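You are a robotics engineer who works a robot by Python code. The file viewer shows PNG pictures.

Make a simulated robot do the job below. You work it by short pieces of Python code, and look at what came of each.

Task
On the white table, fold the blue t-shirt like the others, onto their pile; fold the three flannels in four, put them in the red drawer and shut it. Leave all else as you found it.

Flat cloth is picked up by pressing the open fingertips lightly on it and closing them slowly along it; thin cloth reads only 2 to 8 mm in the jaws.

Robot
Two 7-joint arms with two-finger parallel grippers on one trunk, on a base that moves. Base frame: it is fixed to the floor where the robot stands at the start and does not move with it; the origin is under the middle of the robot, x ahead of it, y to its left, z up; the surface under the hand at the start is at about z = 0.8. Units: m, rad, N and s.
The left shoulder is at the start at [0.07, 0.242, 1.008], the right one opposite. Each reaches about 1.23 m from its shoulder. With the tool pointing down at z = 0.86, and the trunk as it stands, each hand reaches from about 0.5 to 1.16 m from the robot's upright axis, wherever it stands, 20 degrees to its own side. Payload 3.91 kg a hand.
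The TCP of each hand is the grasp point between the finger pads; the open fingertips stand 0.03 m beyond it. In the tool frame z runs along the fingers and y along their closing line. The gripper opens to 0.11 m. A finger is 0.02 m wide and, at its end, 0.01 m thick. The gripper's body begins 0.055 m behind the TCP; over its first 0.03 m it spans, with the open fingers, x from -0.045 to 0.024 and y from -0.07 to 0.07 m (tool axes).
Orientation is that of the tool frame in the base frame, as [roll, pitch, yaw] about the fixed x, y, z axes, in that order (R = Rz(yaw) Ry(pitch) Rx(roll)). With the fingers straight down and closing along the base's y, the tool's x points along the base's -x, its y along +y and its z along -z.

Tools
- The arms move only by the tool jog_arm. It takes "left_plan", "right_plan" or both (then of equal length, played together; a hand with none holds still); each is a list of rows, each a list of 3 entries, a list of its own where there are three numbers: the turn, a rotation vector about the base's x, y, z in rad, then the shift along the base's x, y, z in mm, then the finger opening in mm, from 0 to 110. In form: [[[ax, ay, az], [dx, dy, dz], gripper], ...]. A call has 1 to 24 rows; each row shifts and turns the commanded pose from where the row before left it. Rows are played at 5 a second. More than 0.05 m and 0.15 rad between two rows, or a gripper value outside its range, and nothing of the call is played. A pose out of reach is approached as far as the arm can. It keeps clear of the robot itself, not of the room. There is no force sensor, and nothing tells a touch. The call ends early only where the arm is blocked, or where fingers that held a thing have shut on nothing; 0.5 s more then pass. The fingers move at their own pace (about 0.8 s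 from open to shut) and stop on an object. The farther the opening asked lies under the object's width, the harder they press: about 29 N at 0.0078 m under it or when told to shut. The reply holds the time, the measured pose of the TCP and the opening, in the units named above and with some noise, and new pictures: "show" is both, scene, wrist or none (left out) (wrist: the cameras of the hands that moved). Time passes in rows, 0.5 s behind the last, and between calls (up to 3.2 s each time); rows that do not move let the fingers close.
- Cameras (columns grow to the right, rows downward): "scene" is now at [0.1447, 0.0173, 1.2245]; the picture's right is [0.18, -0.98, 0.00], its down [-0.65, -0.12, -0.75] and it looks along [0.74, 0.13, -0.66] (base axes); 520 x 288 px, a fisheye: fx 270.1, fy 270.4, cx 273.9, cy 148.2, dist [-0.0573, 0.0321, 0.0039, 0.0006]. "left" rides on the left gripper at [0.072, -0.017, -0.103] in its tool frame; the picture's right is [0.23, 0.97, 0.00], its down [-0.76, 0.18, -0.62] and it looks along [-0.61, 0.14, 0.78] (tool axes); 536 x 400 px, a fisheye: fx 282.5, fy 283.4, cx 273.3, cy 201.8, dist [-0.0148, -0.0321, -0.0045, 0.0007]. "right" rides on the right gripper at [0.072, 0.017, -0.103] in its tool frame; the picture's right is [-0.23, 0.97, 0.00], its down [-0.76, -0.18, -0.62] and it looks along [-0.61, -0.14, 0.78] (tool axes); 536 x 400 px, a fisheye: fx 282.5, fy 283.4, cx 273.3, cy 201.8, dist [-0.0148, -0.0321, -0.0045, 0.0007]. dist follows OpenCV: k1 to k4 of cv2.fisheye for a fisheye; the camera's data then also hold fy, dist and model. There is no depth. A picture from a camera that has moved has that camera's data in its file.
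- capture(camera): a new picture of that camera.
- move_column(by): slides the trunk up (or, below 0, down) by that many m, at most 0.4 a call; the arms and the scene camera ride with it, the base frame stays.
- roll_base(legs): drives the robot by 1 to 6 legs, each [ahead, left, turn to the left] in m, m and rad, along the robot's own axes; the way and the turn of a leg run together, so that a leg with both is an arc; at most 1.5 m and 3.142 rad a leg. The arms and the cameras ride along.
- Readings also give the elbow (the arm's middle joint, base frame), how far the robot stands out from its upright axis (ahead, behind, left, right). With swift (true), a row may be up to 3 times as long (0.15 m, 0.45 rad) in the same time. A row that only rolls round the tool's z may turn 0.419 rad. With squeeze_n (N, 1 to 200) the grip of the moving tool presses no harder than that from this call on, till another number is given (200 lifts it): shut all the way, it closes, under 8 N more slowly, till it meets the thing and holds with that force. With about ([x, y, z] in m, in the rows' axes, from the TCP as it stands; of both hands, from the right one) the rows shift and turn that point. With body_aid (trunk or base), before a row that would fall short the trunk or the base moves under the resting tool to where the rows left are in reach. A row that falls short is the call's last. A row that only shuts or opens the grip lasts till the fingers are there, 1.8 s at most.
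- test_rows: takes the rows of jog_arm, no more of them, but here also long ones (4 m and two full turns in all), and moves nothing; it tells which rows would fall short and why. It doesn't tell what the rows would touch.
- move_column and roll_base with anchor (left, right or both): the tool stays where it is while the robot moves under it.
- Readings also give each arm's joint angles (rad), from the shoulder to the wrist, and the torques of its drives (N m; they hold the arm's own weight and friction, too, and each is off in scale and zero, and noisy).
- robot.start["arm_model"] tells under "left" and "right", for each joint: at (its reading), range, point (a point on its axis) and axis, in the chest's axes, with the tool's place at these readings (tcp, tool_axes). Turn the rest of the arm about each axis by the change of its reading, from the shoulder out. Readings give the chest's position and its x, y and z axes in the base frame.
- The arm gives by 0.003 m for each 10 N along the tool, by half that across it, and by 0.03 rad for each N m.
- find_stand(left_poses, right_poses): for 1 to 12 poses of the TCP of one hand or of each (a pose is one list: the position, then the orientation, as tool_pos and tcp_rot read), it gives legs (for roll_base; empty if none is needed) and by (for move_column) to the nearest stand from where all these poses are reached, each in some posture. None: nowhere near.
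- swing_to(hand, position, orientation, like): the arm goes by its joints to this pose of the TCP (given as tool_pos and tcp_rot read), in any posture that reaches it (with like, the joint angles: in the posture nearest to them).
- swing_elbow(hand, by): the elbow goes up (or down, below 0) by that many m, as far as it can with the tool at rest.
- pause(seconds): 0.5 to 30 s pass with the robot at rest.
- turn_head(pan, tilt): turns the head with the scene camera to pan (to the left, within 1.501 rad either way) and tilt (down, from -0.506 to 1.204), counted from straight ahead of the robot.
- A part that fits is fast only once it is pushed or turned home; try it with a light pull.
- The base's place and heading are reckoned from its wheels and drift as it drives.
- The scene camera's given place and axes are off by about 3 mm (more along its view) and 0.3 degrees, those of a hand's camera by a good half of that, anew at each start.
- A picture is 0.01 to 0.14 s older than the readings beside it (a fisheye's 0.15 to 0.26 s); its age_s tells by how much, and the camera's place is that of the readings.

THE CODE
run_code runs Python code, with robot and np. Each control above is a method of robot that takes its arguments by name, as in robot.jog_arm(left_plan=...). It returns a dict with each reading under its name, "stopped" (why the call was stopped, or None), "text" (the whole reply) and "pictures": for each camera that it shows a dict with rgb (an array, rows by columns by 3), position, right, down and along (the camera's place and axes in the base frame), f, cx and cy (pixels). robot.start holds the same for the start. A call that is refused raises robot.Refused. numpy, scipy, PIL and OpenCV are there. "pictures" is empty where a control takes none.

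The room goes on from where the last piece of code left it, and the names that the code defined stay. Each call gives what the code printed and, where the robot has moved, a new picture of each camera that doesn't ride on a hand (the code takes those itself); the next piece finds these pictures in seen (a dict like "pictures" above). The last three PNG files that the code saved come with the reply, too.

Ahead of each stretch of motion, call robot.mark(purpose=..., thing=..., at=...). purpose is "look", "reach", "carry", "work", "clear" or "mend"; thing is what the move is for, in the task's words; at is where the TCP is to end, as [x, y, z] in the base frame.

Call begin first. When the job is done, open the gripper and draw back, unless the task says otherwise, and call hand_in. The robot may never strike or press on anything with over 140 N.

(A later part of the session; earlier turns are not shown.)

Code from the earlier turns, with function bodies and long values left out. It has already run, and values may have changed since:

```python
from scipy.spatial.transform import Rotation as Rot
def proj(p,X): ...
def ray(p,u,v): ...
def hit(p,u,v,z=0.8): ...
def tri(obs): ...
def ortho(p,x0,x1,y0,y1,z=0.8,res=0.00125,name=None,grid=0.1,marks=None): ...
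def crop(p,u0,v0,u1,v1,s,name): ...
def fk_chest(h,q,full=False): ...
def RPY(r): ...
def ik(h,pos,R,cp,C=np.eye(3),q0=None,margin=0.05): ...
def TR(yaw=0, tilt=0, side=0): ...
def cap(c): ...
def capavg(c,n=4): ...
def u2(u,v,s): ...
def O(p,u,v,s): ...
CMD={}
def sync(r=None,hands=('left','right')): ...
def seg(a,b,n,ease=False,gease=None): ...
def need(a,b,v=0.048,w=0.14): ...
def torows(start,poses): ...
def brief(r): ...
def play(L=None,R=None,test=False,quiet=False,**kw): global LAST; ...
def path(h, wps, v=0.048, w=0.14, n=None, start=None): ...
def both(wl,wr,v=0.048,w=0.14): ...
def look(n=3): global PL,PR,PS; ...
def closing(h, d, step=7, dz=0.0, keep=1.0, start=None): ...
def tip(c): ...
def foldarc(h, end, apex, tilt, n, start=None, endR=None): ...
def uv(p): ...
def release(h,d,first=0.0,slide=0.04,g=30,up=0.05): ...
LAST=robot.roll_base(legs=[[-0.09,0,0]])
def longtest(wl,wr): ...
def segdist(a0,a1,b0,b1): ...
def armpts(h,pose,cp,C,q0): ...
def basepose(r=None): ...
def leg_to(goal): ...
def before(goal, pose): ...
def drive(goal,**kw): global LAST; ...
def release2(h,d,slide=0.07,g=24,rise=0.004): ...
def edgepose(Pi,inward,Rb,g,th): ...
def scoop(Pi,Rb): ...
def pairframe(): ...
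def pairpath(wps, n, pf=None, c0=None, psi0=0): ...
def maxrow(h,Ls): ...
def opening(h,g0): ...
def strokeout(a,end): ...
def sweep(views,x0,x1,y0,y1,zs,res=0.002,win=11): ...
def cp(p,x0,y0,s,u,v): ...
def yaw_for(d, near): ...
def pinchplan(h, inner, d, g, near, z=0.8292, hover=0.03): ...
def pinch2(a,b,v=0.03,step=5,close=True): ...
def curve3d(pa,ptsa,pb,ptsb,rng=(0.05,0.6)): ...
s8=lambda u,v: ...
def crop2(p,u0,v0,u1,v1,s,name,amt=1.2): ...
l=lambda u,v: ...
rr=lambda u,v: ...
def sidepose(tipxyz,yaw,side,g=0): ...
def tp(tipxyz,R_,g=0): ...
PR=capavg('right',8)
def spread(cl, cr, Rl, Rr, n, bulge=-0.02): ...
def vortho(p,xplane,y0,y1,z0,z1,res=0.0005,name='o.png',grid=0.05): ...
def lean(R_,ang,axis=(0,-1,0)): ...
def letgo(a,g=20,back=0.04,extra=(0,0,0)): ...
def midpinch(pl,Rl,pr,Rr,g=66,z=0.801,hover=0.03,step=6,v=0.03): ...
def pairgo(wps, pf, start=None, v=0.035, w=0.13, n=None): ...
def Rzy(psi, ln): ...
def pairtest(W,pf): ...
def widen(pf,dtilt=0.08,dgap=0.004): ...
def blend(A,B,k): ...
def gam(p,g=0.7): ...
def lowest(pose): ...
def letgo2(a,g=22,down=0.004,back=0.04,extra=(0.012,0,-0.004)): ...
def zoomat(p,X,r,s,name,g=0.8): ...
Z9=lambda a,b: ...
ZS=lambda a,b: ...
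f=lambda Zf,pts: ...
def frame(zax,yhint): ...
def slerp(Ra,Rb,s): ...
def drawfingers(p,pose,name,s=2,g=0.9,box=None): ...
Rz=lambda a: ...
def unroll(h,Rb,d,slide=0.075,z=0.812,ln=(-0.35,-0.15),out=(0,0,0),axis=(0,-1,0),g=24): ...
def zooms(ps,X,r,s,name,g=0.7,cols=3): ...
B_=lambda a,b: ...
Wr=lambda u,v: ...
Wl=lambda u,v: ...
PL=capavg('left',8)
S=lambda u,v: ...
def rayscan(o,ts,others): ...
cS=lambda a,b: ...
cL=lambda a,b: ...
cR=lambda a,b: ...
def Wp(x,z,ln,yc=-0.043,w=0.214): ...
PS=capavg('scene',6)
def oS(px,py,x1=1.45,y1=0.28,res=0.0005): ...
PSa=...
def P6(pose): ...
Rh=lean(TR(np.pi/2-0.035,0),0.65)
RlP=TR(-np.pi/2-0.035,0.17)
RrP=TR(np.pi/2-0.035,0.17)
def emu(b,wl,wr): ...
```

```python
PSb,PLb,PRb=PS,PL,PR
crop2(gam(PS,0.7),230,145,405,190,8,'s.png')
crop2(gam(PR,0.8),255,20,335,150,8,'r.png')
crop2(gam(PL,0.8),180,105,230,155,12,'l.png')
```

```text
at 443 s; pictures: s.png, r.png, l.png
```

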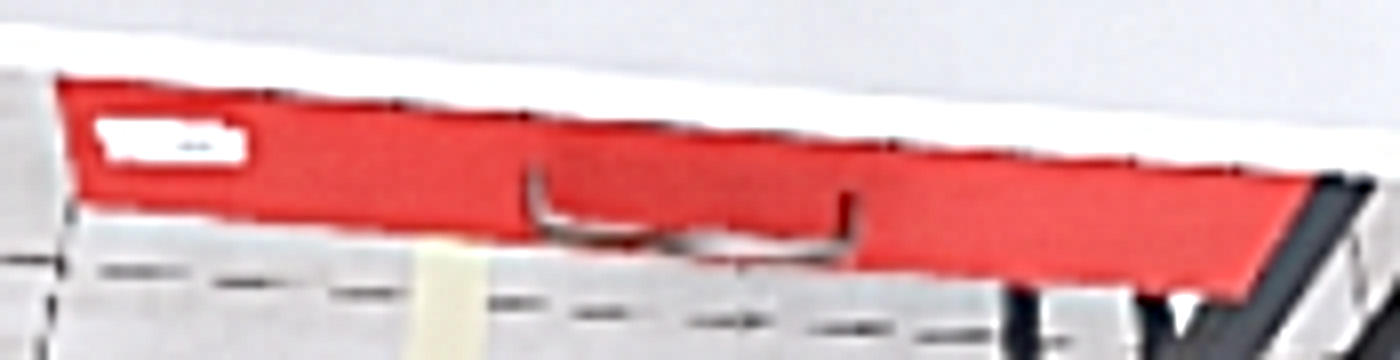

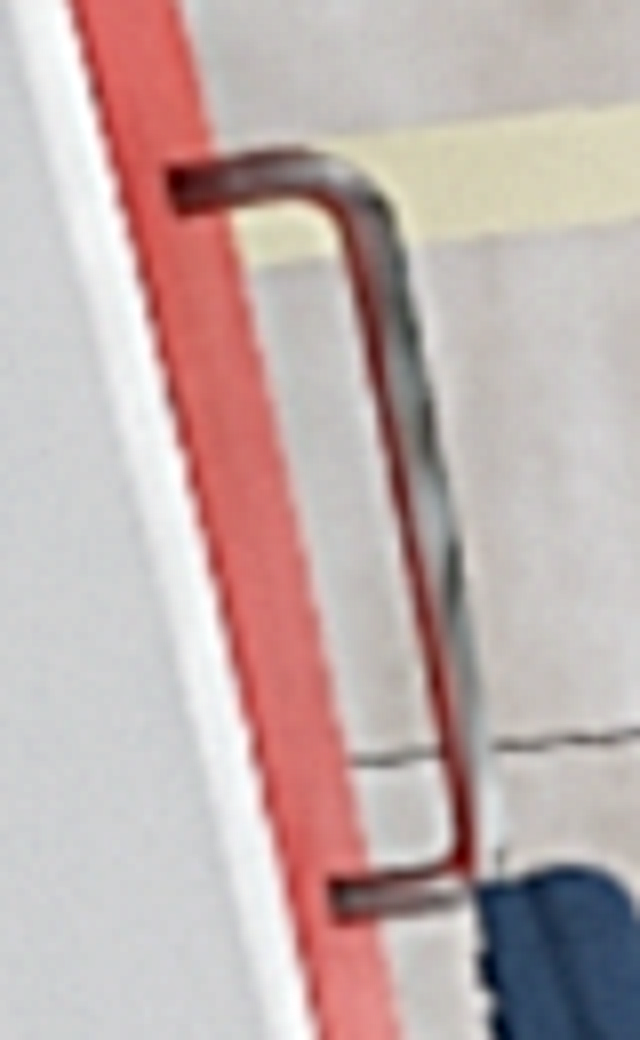

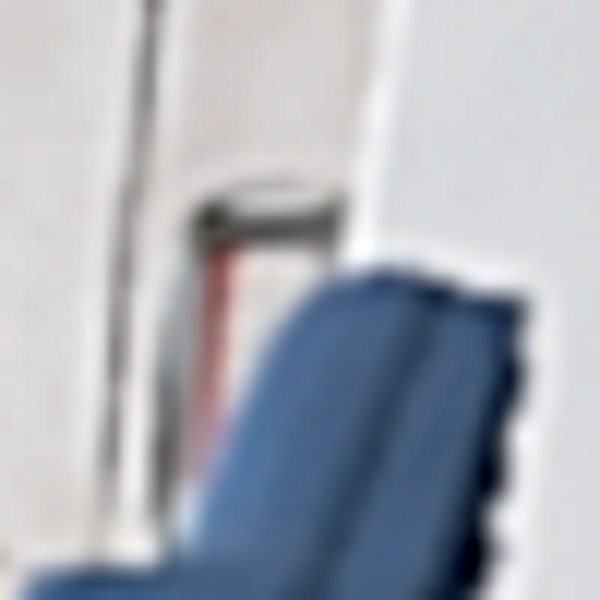

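```python
cS=lambda a,b:cp(PS,230,145,8,a,b); cR=lambda a,b:cp(PR,255,20,8,a,b); cL=lambda a,b:cp(PL,180,105,12,a,b); cA=lambda a,b:cp(PSa,195,220,7,a,b)
H={}
for nm,obs in [('footR',[cS(847,195),cR(172,190)]),('footL',[cS(534,172),cR(333,898)]),('barR',[cS(846,255),cR(362,172)]),('barL',[cS(535,233),cR(486,893),cL(208,205)]),
               ('footR a',[cS(847,195),cR(172,190),cA(903,197)]),('barL a',[cS(535,233),cR(486,893),cA(568,247)]),('botL',[cS(78,205),cA(130,155)]),('botR',[cS(1243,298),cA(1305,240)]),('topL',[cS(58,75),cA(85,85)])]:
    X,e=tri(obs); H[nm]=X; print(nm,X.round(4),e)
# front plane
n_=np.array([np.cos(-0.034),np.sin(-0.034),0]); p0=(H['footR']+H['footL'])/2
def hitplane(o,p0,n_):
    d=ray(*o); return o[0]['position']+d*((p0-o[0]['position'])@n_)/(d@n_)
for nm,o in [('botL',cS(78,205)),('botR',cS(1243,298)),('topL',cS(58,75)),('topR',cS(1313,178))]: print(nm,hitplane(o,p0,n_).round(4))
print('table edge',[hit(*cS(u,v),0.8).round(4) for u,v in [(30,25),(700,80),(1380,130)]])
```

```text
footR [0.733  0.0855 0.7334] [array([0.4, 0.4]), array([-0.7,  1.3])]
footL [0.738  0.2246 0.7313] [array([0.3, 0.5]), array([-0.8,  1.1])]
barR [0.7026 0.0881 0.7331] [array([0.3, 0.3]), array([-0.5,  0.9])]
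barL [0.7076 0.226  0.7312] [array([-0.4,  0.2]), array([ 0.2, -0.3]), array([0.4, 0.9])]
footR a [0.7338 0.0848 0.7341] [array([0.6, 0.1]), array([-1.5,  1.1]), array([-0.4,  0.6])]
barL a [0.7077 0.2248 0.7333] [array([-0. , -0.1]), array([ 0. , -0.2]), array([-0. ,  0.1])]
botL [0.7534 0.4354 0.6617] [array([0.2, 0.1]), array([-0.2, -0.1])]
botR [ 0.7311 -0.1282  0.6641] [array([ 0.1, -0. ]), array([-0.1,  0. ])]
topL [0.7502 0.4323 0.7687] [array([0.2, 0.1]), array([-0.3, -0.1])]
botL [0.745  0.4334 0.6751]
botR [ 0.726  -0.1241  0.6722]
topL [0.7449 0.4314 0.7763]
topR [ 0.7261 -0.1224  0.7743]
table edge [array([0.7527, 0.442 , 0.8   ]), array([0.7433, 0.1612, 0.8   ]), array([ 0.7352, -0.1484,  0.8   ])]
at 443 s; pictures: none, as the robot has not moved
```

```python
yawD=-0.035; dD=np.array([np.cos(yawD),np.sin(yawD),0]); eD=np.array([-np.sin(yawD),np.cos(yawD),0])
def RD(side,tilt,ln): return Rot.from_euler('z',yawD).as_matrix()@lean(TR(side*np.pi/2,tilt),ln)
bar=np.array([0.7048,0.148,0.7322])
Rh=RD(1,0,0.75); zx=Rh[:,2]
pre=tp(bar-zx*0.035,Rh,26)
R=path('right',[tp(bar-zx*0.085+[0,-0.01,0.02],RD(1,0.02,0.68),30),pre],v=0.04)
print(len(R),maxrow('right',R))
t=play(R=R,test=True)
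if 'every row' in t['text']:
    robot.mark(purpose='reach',thing='red drawer handle',at=list(map(float,bar-zx*0.018)))
    play(R=R)
    look(3)
    drawfingers(PR,tp(bar+zx*0.012,Rh,26),'r.png',s=3,g=0.8,box=(120,20,420,280))
    zoomat(PS,bar,45,9,'s.png')
    print(proj(PR,bar),proj(PR,H['barR']),proj(PR,H['barL']),proj(PR,H['footR']))
```

```text
8 (np.float64(35.1), np.float64(0.101))
every row is in reach
left [0.8086, 0.4196, 1.0287] err mm [ 0.3  0.5 -1.1] rad [-0.     0.001 -0.   ] grip 0.056 q [1.6, 0.859, -1.775, 1.92, -1.525, 1.21, 2.648] tau [39.86, 1.28, 19.52, 1.92, 0.7, -0.36, 0.09] elb [0.539, 0.877, 1.311]
right [0.6608, 0.148, 0.779] err mm [ 0.3 -1.6 -0.8] rad [ 0.     0.001 -0.002] grip 0.0248 q [0.909, 0.738, -1.709, 2.142, 0.059, -1.396, 0.098] tau [35.67, 9.29, 12.74, 11.3, -0.49, -0.23, -0.16] elb [0.454, -0.329, 1.043]
t 445.9 stopped None chest [0.0811, 0.2631, 1.3067]
s.png 273 130 9
[273.63484774 133.13327342] [248.54922562  43.7912423 ] [296.61310866 220.40225143] [216.87854074  47.67415618]
at 446 s; pictures: scene, l.png, r.png, s.png
```

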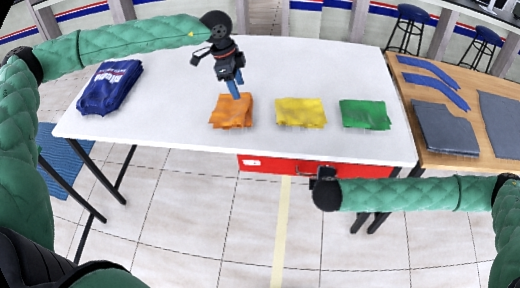

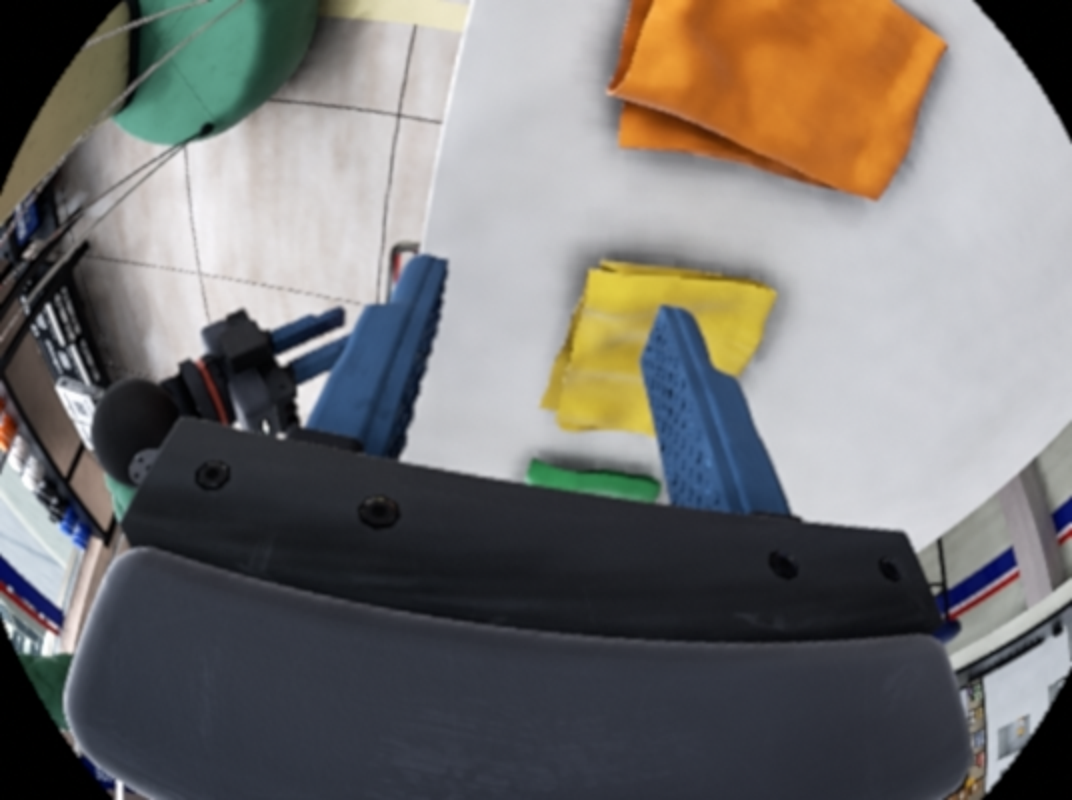

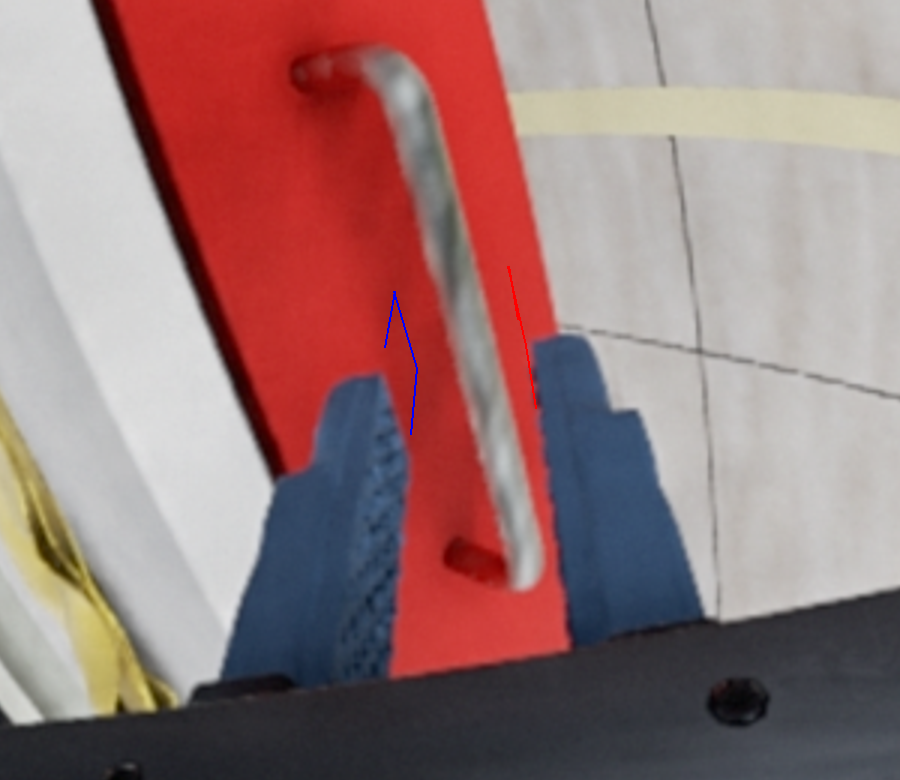

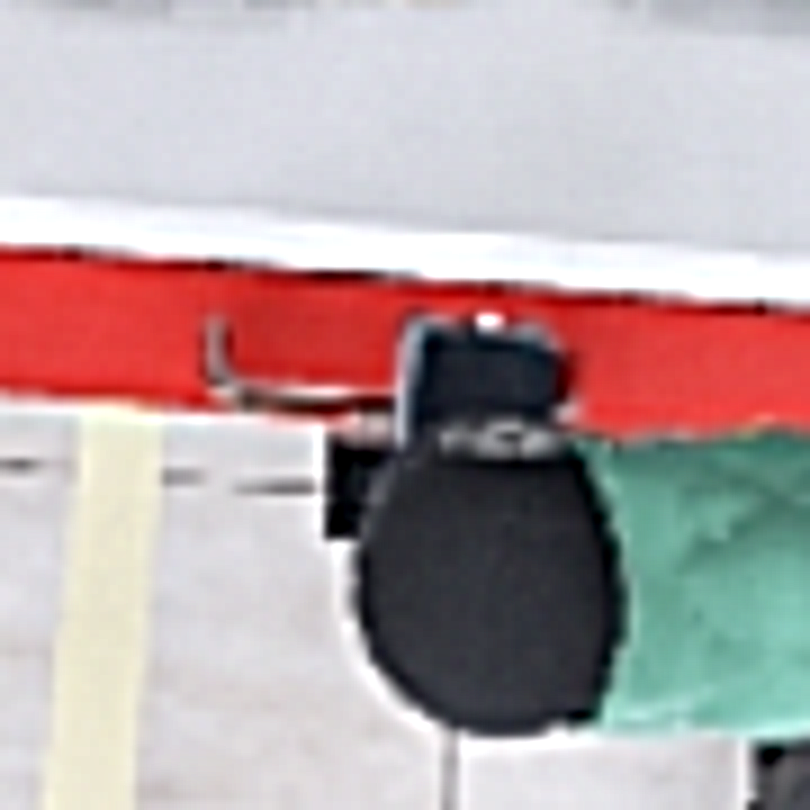

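```python
cN=lambda a,b:cp(PR,120,20,3,a,b); cS=lambda a,b:cp(PSb,230,145,8,a,b); cR=lambda a,b:cp(PRb,255,20,8,a,b)
for nm,obs in [('footR',[cR(172,190),cN(298,73)]),('footL',[cR(333,898),cN(452,555)]),('barR',[cR(362,172),cN(396,60)]),('barL',[cR(486,893),cN(528,580)])]:
    X,e=tri(obs); H[nm+'2']=X; print(nm,X.round(4),e)
b2=H['barR2']+(H['barL2']-H['barR2'])*((0.148-H['barR2'][1])/(H['barL2'][1]-H['barR2'][1])); print(b2.round(4))
```

```text
footR [0.7318 0.0839 0.7319] [array([ 0. , -0.3]), array([0. , 0.5])]
footL [0.737  0.2224 0.7301] [array([-0.4, -0.7]), array([0.3, 1.4])]
barR [0.7018 0.0869 0.7308] [array([-0. , -0.5]), array([0., 1.])]
barL [0.7096 0.2249 0.7285] [array([-1.2, -1.7]), array([0.9, 3.6])]
[0.7052 0.148  0.7298]
at 446 s; pictures: none, as the robot has not moved
```

```python
bar=np.array([0.7045,0.148,0.7305])
g_=tp(bar+zx*0.012,Rh,25)
R=seg(CMD['right'],g_,3,ease=True)
R+=[[g_[0]+zx*d,Rh,g] for d,g in [(0.0003,25),(0.0006,14),(0.0012,0),(0.0018,0),(0.002,0)]]
robot.mark(purpose='reach',thing='red drawer handle',at=list(map(float,g_[0])))
play(R=R)
def pullpose(s,ln): 
    R_=RD(1,0,ln); return tp(bar-dD*s+R_[:,2]*0.014,R_,0)
if 0.004<LAST['right_gripper_width']<0.014:
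    ss=[0.003,0.009,0.018,0.032,0.05,0.07,0.09,0.11,0.125]
    R=[pullpose(s,0.75) for s in ss]
    robot.mark(purpose='work',thing='red drawer: pull it open',at=list(map(float,pullpose(0.33,0.55)[0])))
    play(R=R)
look(2)
```

```text
left [0.8085, 0.4197, 1.0287] err mm [ 0.2  0.6 -1.1] rad [-0.002  0.001 -0.   ] grip 0.056 q [1.6, 0.859, -1.775, 1.92, -1.525, 1.21, 2.648] tau [40.08, 0.82, 19.02, 1.29, 0.82, -0.39, 0.06] elb [0.539, 0.877, 1.312]
right [0.6937, 0.1475, 0.7442] err mm [ 0.1 -0.9  2. ] rad [-0.003 -0.002  0.004] grip 0.0098 q [0.908, 0.71, -1.716, 2.032, 0.054, -1.314, 0.094] tau [34.61, 9.8, 11.56, 10.42, 0.43, 0.02, 0.07] elb [0.461, -0.317, 1.036]
t 448.2 stopped None chest [0.0808, 0.2633, 1.3071]
left [0.8083, 0.4197, 1.029] err mm [-0.   0.6 -0.8] rad [-0.002  0.001 -0.   ] grip 0.056 q [1.6, 0.859, -1.775, 1.92, -1.525, 1.21, 2.648] tau [39.02, -0.02, 18.11, 1.36, 0.77, -0.46, -0.05] elb [0.539, 0.877, 1.312]
right [0.5719, 0.1514, 0.7441] err mm [ 3.2 -1.4  1.9] rad [-0.007 -0.009  0.002] grip 0.0098 q [0.806, 0.74, -1.787, 2.204, -0.106, -1.477, 0.169] tau [22.02, 7.33, 3.37, 14.76, 1.77, 0.02, -0.1] elb [0.422, -0.3289, 1.009]
t 450.4 stopped None chest [0.0805, 0.2631, 1.307]
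at 450 s; pictures: scene, l.png, r.png, s.png
```

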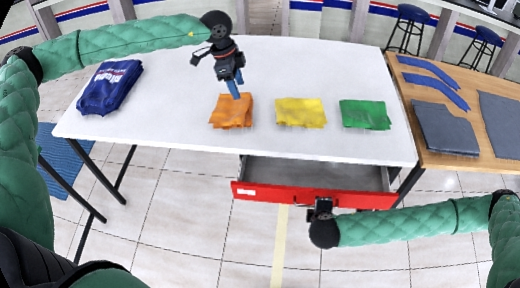

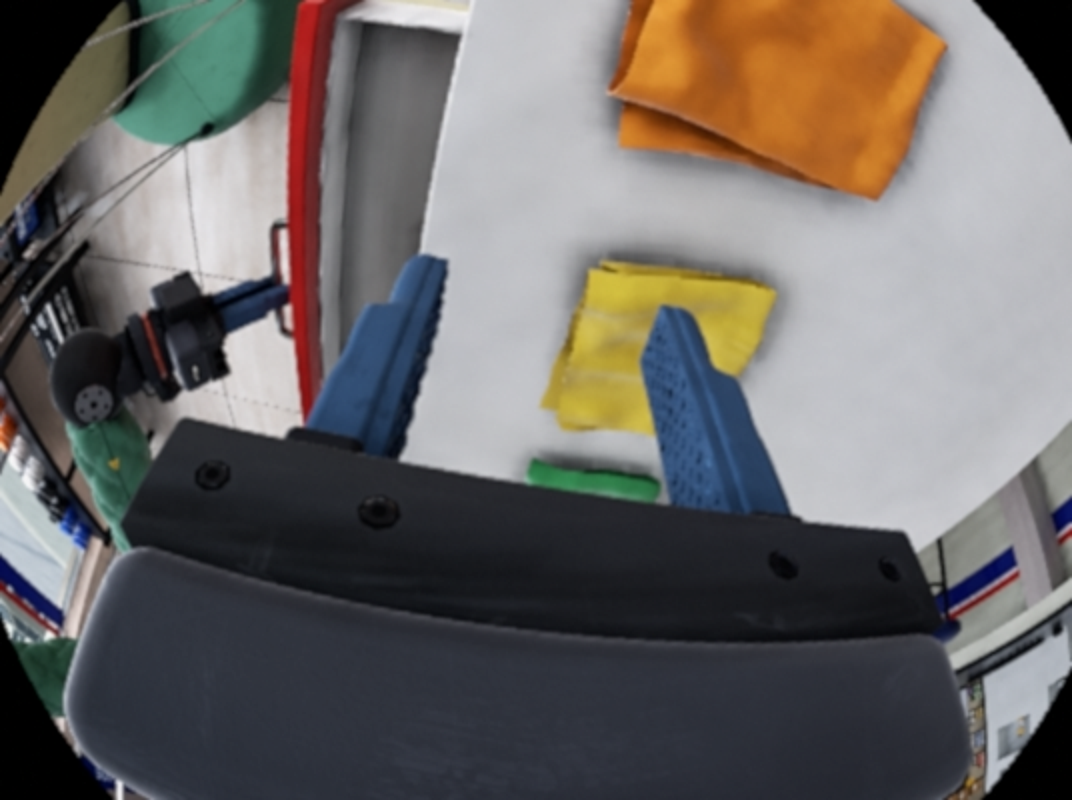

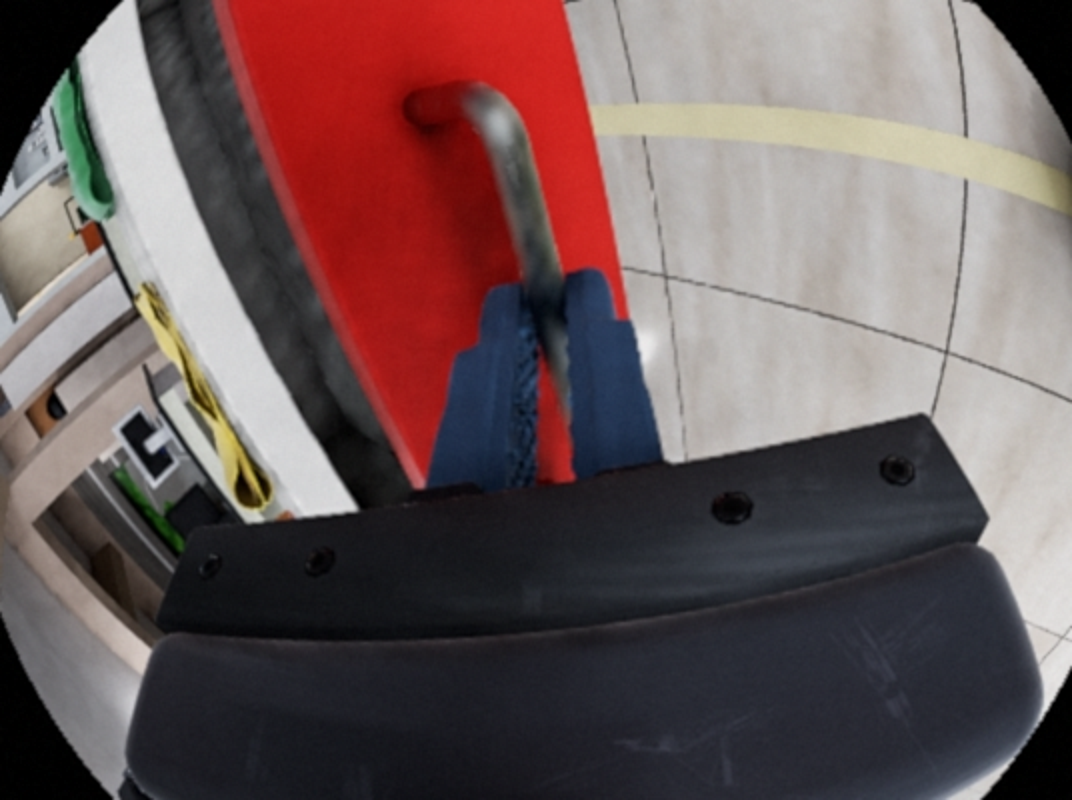

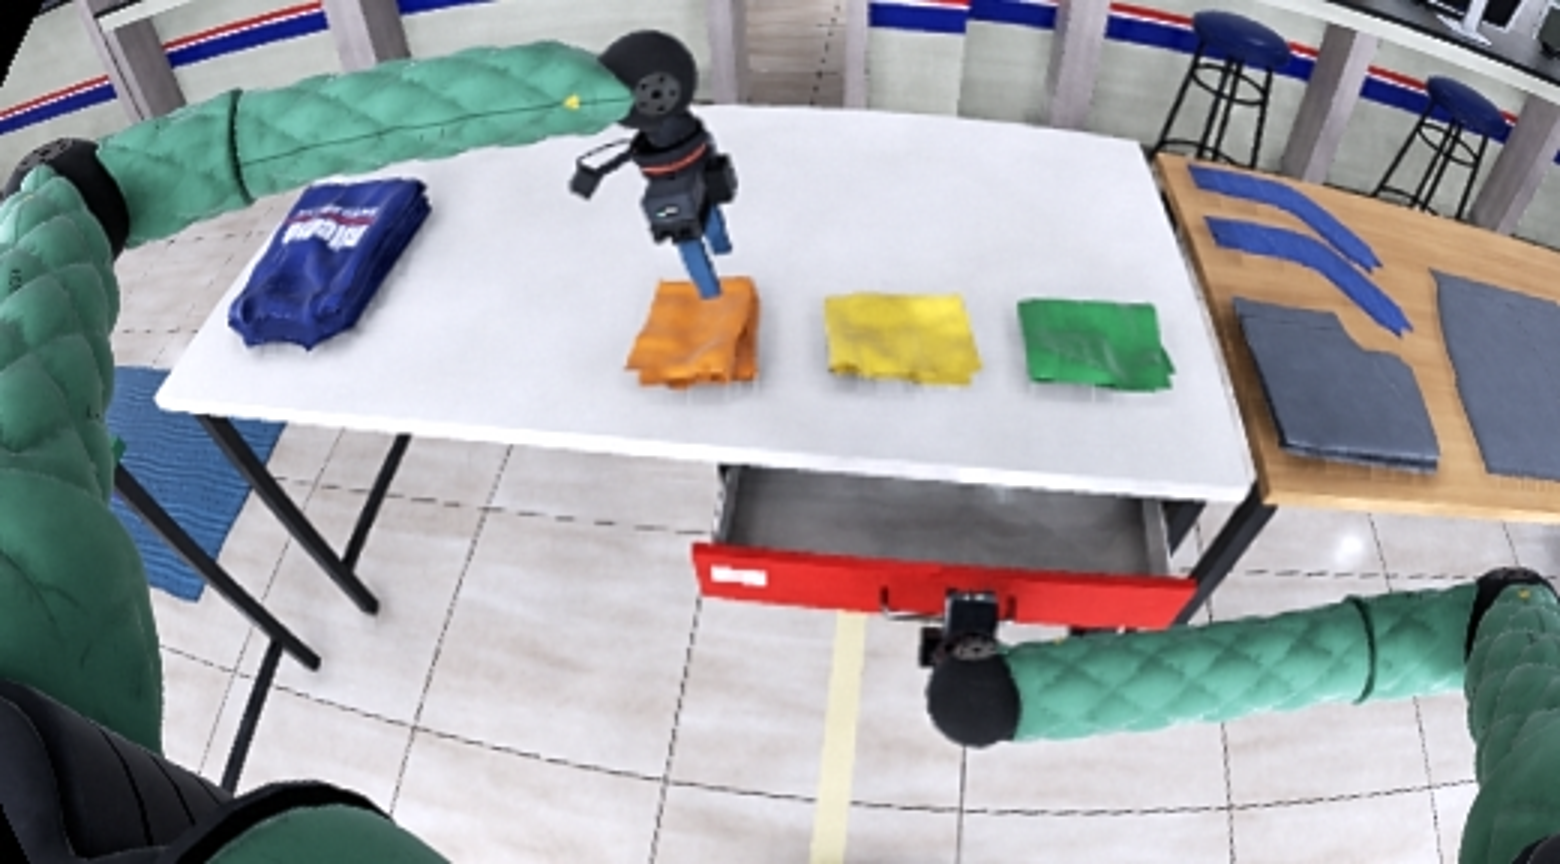

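```python
ss=[0.138,0.157,0.178,0.199,0.22,0.238,0.25]
R=[pullpose(s,0.75-0.15*(s-0.125)/0.125) for s in ss]
t=play(R=R,test=True)
if 'every row' in t['text']:
    play(R=R); look(3)
    crop2(gam(PS,0.7),215,140,425,250,7,'s.png')
```

```text
every row is in reach
left [0.8086, 0.4196, 1.0287] err mm [ 0.3  0.5 -1.1] rad [-0.     0.001 -0.   ] grip 0.056 q [1.6, 0.857, -1.775, 1.918, -1.524, 1.211, 2.646] tau [39.87, 0.53, 18.61, 1.01, 0.74, -0.35, 0.08] elb [0.54, 0.876, 1.311]
right [0.4483, 0.1554, 0.7466] err mm [ 2.7 -1.7  2.9] rad [-0.009 -0.014  0.002] grip 0.0098 q [0.712, 0.747, -1.85, 2.351, -0.099, -1.613, 0.199] tau [16.88, 10.07, 2.33, 14.24, 1.83, 0.42, -0.09] elb [0.389, -0.331, 0.981]
t 452.4 stopped None chest [0.08, 0.263, 1.3061]
at 452 s; pictures: scene, l.png, r.png, s.png
```

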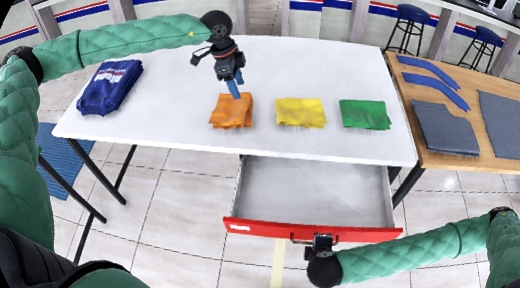

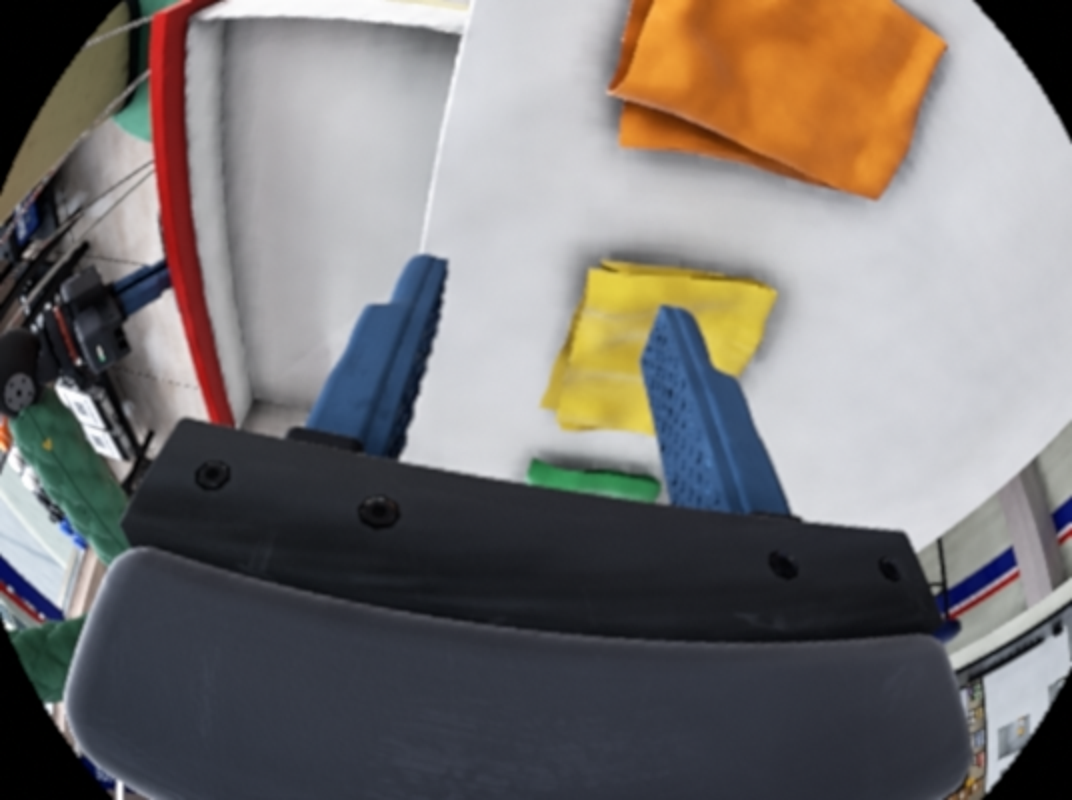

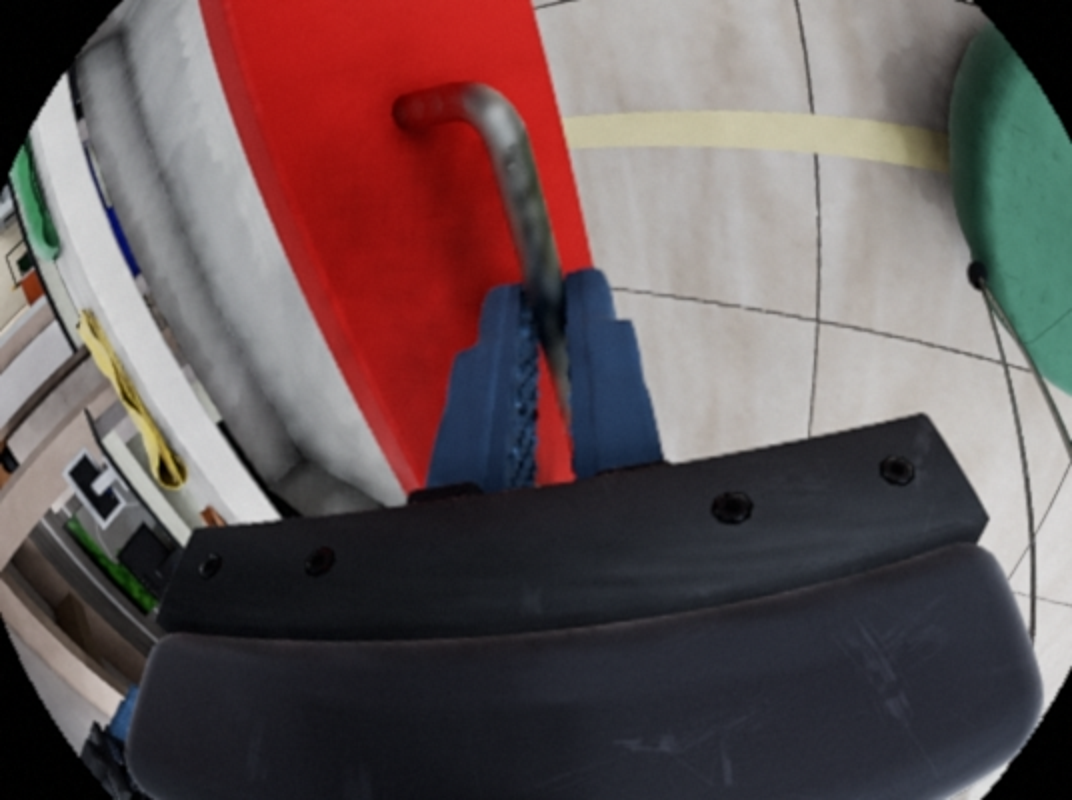

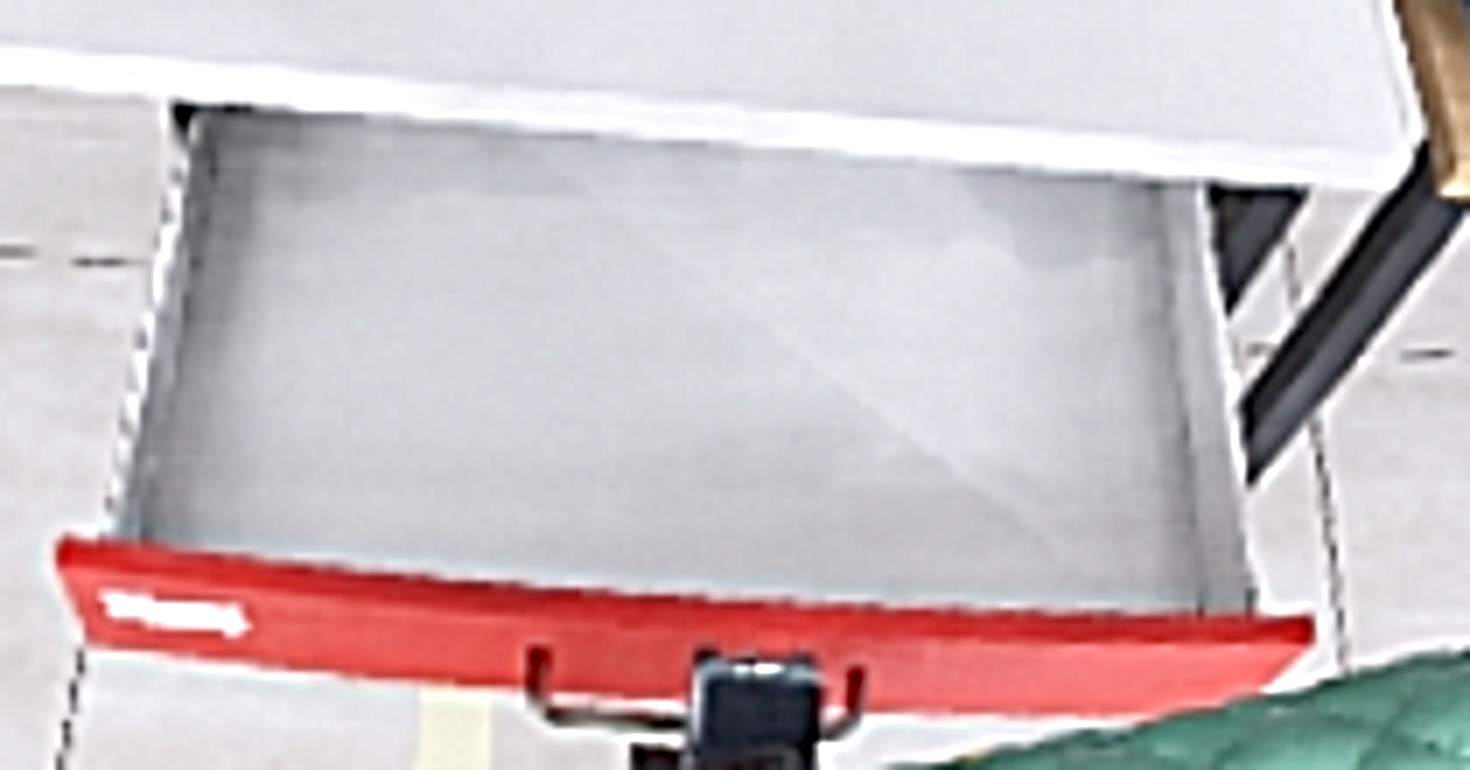

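```python
cS=lambda a,b:cp(PS,215,140,7,a,b)
def plane_of(o1,o2):
    n_=np.cross(ray(*o1),ray(*o2)); return o1[0]['position'],n_/np.linalg.norm(n_)
pR=plane_of(cS(1155,185),cS(1205,612)); pL=plane_of(cS(215,150),cS(150,540))
FRf=hitplane(O(PL,253,402,2),*pR); FLf=hitplane(O(PL,228,18,2),*pL); print('floor FR',FRf.round(4),'FL',FLf.round(4))
print('floor L pt',hitplane(O(PL,440,31,2),*pL).round(4))
BL=hitplane(O(PR,303,457,2),*pL); print('back-left floor',BL.round(4), hit(*O(PR,303,457,2),z=FRf[2]).round(4), 'back right',hit(*O(PR,120,35,2),z=FRf[2]).round(4))
pRt=plane_of(cS(1205,190),cS(1255,610)); pLt=plane_of(cS(188,150),cS(115,535))
print('top L',hitplane(O(PL,190,18,2),*pLt).round(4),hitplane(O(PL,440,10,2),*pLt).round(4),'top R',hitplane(O(PL,232,425,2),*pRt).round(4))
for nm,o in [('R top',cS(1230,400)),('L top',cS(150,340))]:
    for z in (0.74,0.75,0.76): print(nm,z,hit(*o,z=z).round(4))
print('panel top back edge',hit(*cS(700,588),z=0.775).round(4),'front',hit(*cS(700,610),z=0.775).round(4))
crop2(gam(PR,0.7),20,0,220,270,4,'r.png'); crop2(gam(PL,1.0),60,0,250,225,5,'l.png')
```

```text
floor FR [ 0.5035 -0.0972  0.6872] FL [0.5336 0.4149 0.6994]
floor L pt [0.7179 0.4108 0.71  ]
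back-left floor [0.9379 0.4147 0.6759] [0.8938 0.3891 0.6872] back right [ 0.8735 -0.0924  0.6872]
top L [0.513  0.4261 0.7292] [0.7142 0.4266 0.7054] top R [ 0.4831 -0.1069  0.7246]
R top 0.74 [ 0.6239 -0.1035  0.74  ]
R top 0.75 [ 0.6185 -0.0987  0.75  ]
R top 0.76 [ 0.613  -0.0939  0.76  ]
L top 0.74 [0.6315 0.4216 0.74  ]
L top 0.75 [0.626  0.4196 0.75  ]
L top 0.76 [0.6205 0.4176 0.76  ]
panel top back edge [0.5084 0.1688 0.775 ] front [0.4983 0.1687 0.775 ]
at 452 s; pictures: r.png, l.png
```

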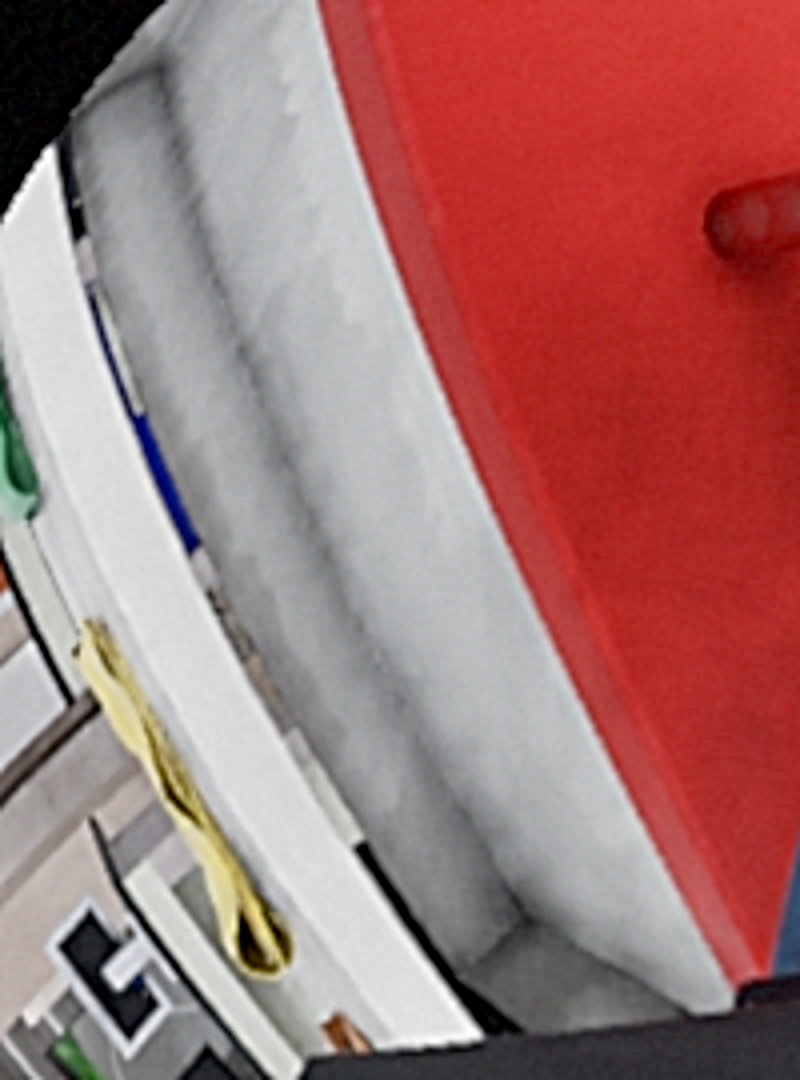

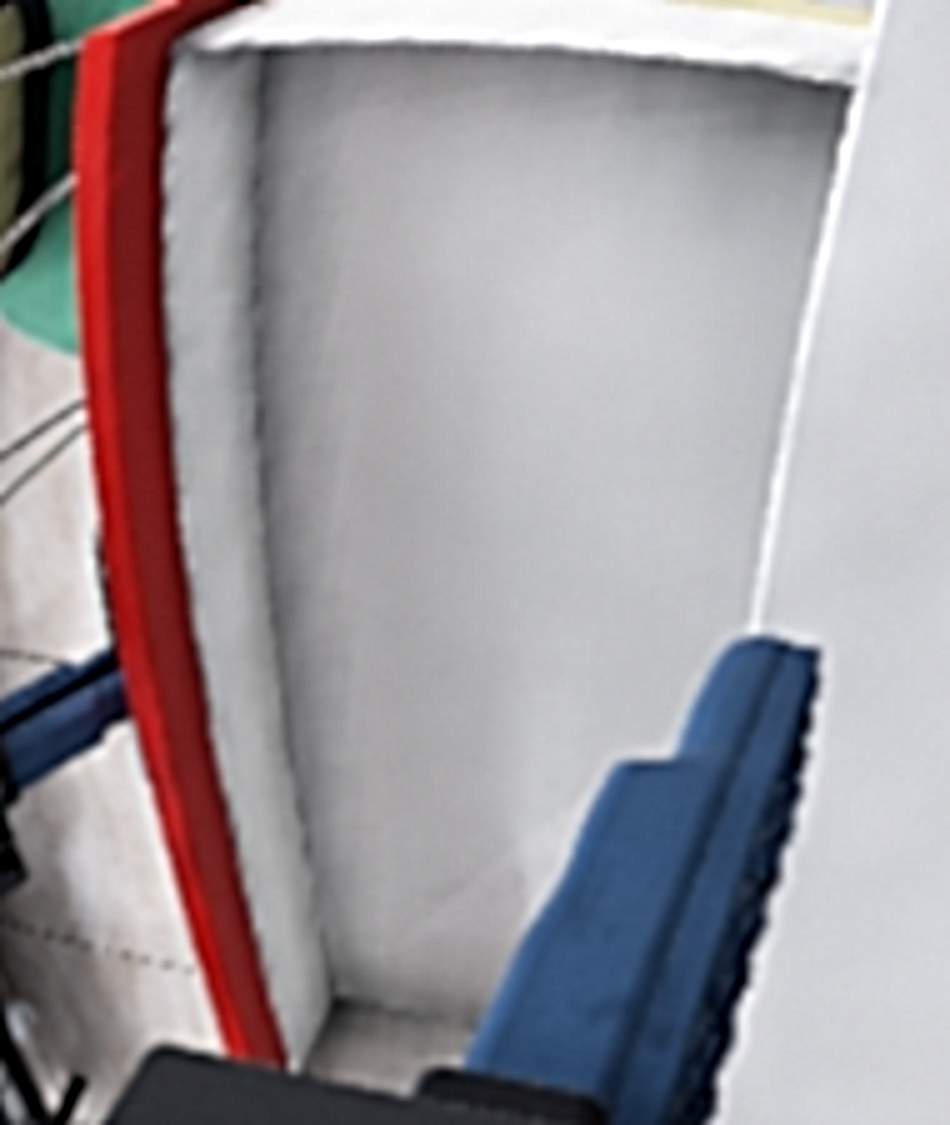

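```python
s0=0.25
for s1 in (0.28,0.305,0.33):
    R=[pullpose(s,0.6-0.1*(s-0.25)/0.08) for s in np.linspace(s0,s1,4)[1:]]
    r=play(R=R,quiet=True); s0=s1
    err=np.array(r['right_tool_pos'])-CMD['right'][0]
    print(s1,(err*1000).round(1),r['right_gripper_width'],r['right_joint torques'],r['stopped'])
    if err[0]>0.0055 or r['stopped']: break
look(3)
```

```text
0.28 [ 3.1 -1.9  3.2] 0.0098 [13.56, 11.66, -0.13, 14.2, 2.57, 0.44, 0.15] None
0.305 [ 3.1 -1.9  3.2] 0.0098 [14.12, 9.05, 0.04, 14.38, 2.45, 1.15, -0.08] None
0.33 [ 2.7 -1.9  3.5] 0.0098 [13.51, 11.88, 0.09, 13.95, 2.5, 1.07, 0.18] None
at 455 s; pictures: scene, l.png, r.png, s.png
```

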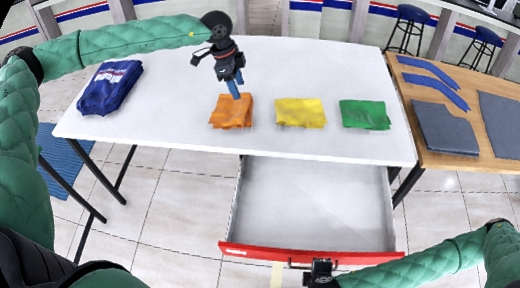

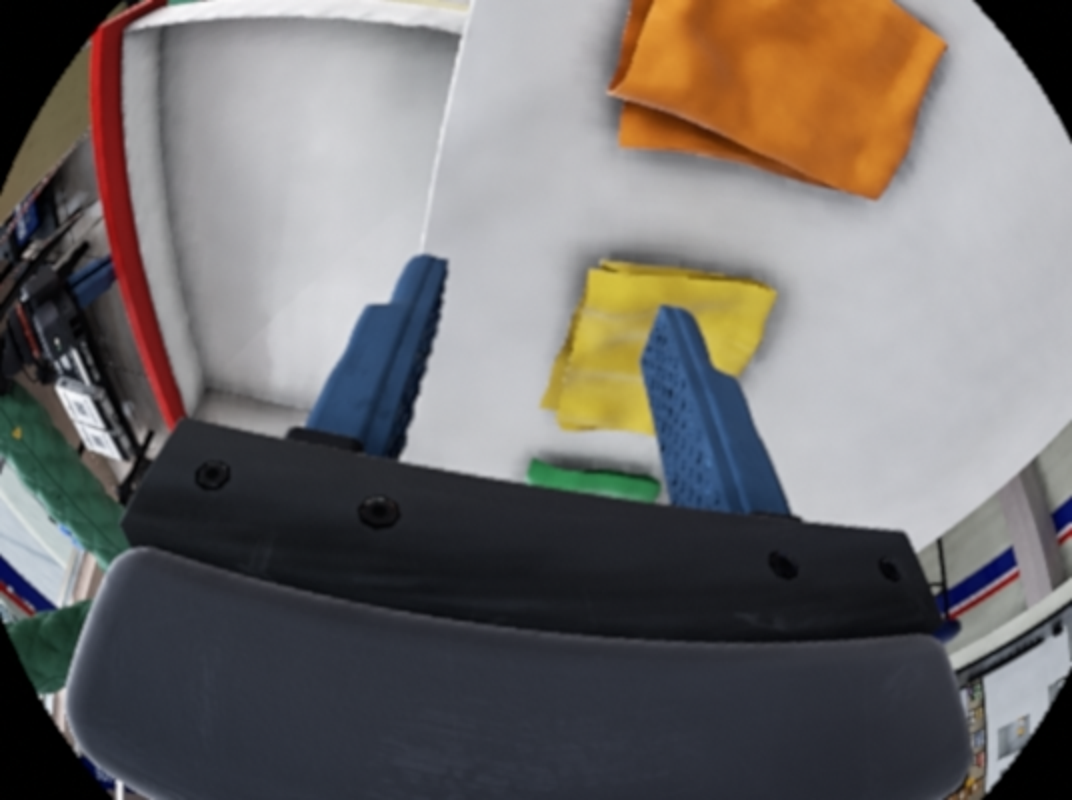

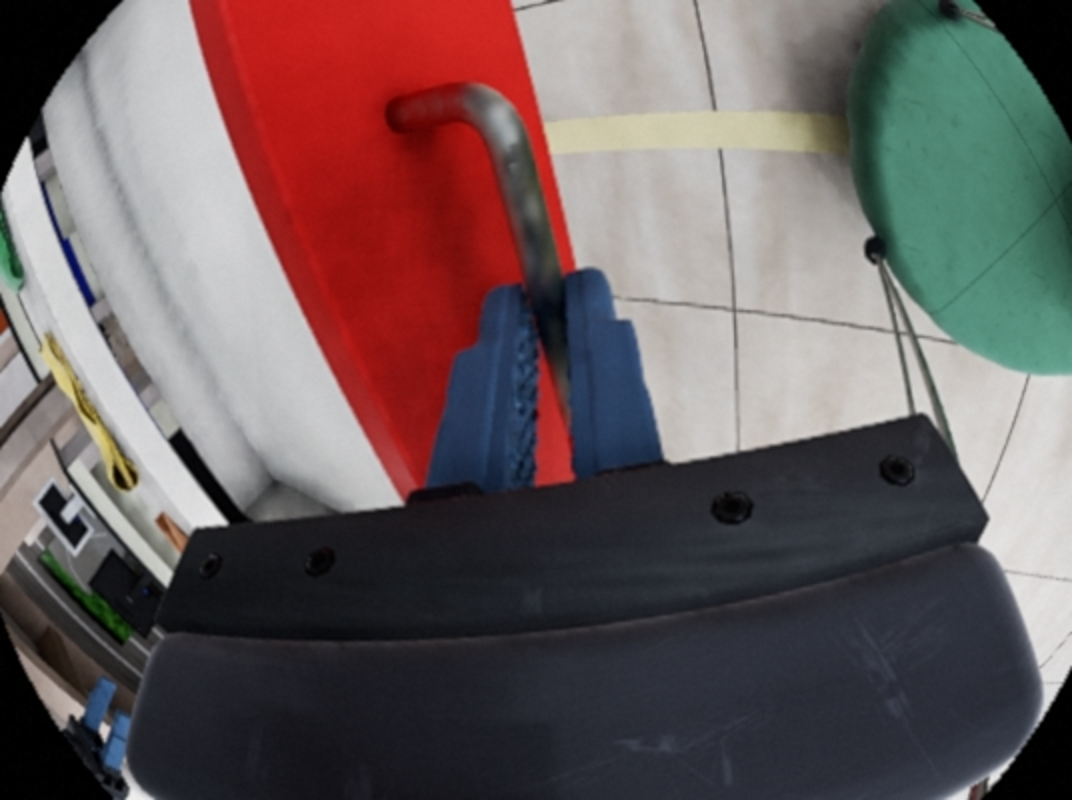

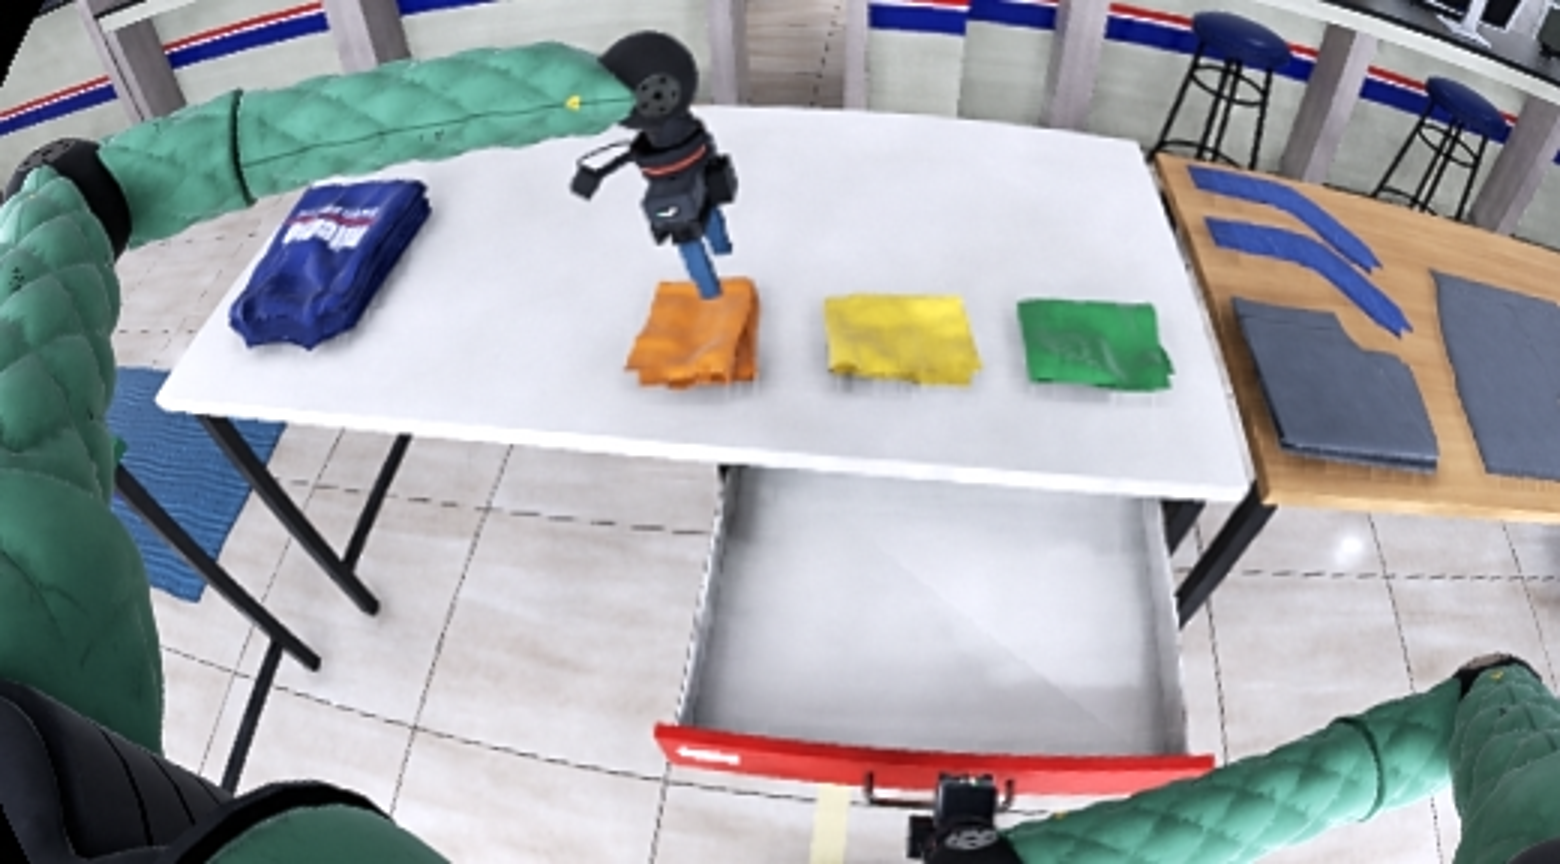

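```python
P2=dict(PL); P2['position']=PL['position']-dD*0.08
for nm,a,b in [('FL',(160,28),(228,18)),('FR',(203,388),(253,402)),('topFL',(124,28),(190,17))]:
    X,e=tri([O(PL,*a,2),O(P2,*b,2)]); print(nm,X.round(4),e)
cS3=lambda a,b:O(PS,a,b,3)
pR=plane_of(cS3(1141,505),cS3(1164,748)); print('FR by scene line',hitplane(O(PL,203,388,2),*pR).round(4))
ortho(PS,0.75,1.1,-0.2,0.62,z=0.815,res=0.0005,name='s.png',grid=0.05)
ortho(PL,0.78,1.1,0.0,0.6,z=0.815,res=0.0005,name='l.png',grid=0.05)
ortho(PRb,0.78,1.1,-0.2,0.4,z=0.815,res=0.0005,name='r.png',grid=0.05)
```

```text
FL [0.4478 0.414  0.6903] [array([ 0.1, -0.7]), array([-0.2,  0.9])]
FR [ 0.4343 -0.0713  0.7021] [array([-0.1,  0.5]), array([ 0.1, -0.5])]
topFL [0.4385 0.4316 0.7369] [array([-0. ,  0.1]), array([-0., -0.])]
FR by scene line [ 0.4202 -0.0937  0.6846]
at 455 s; pictures: s.png, l.png, r.png
```

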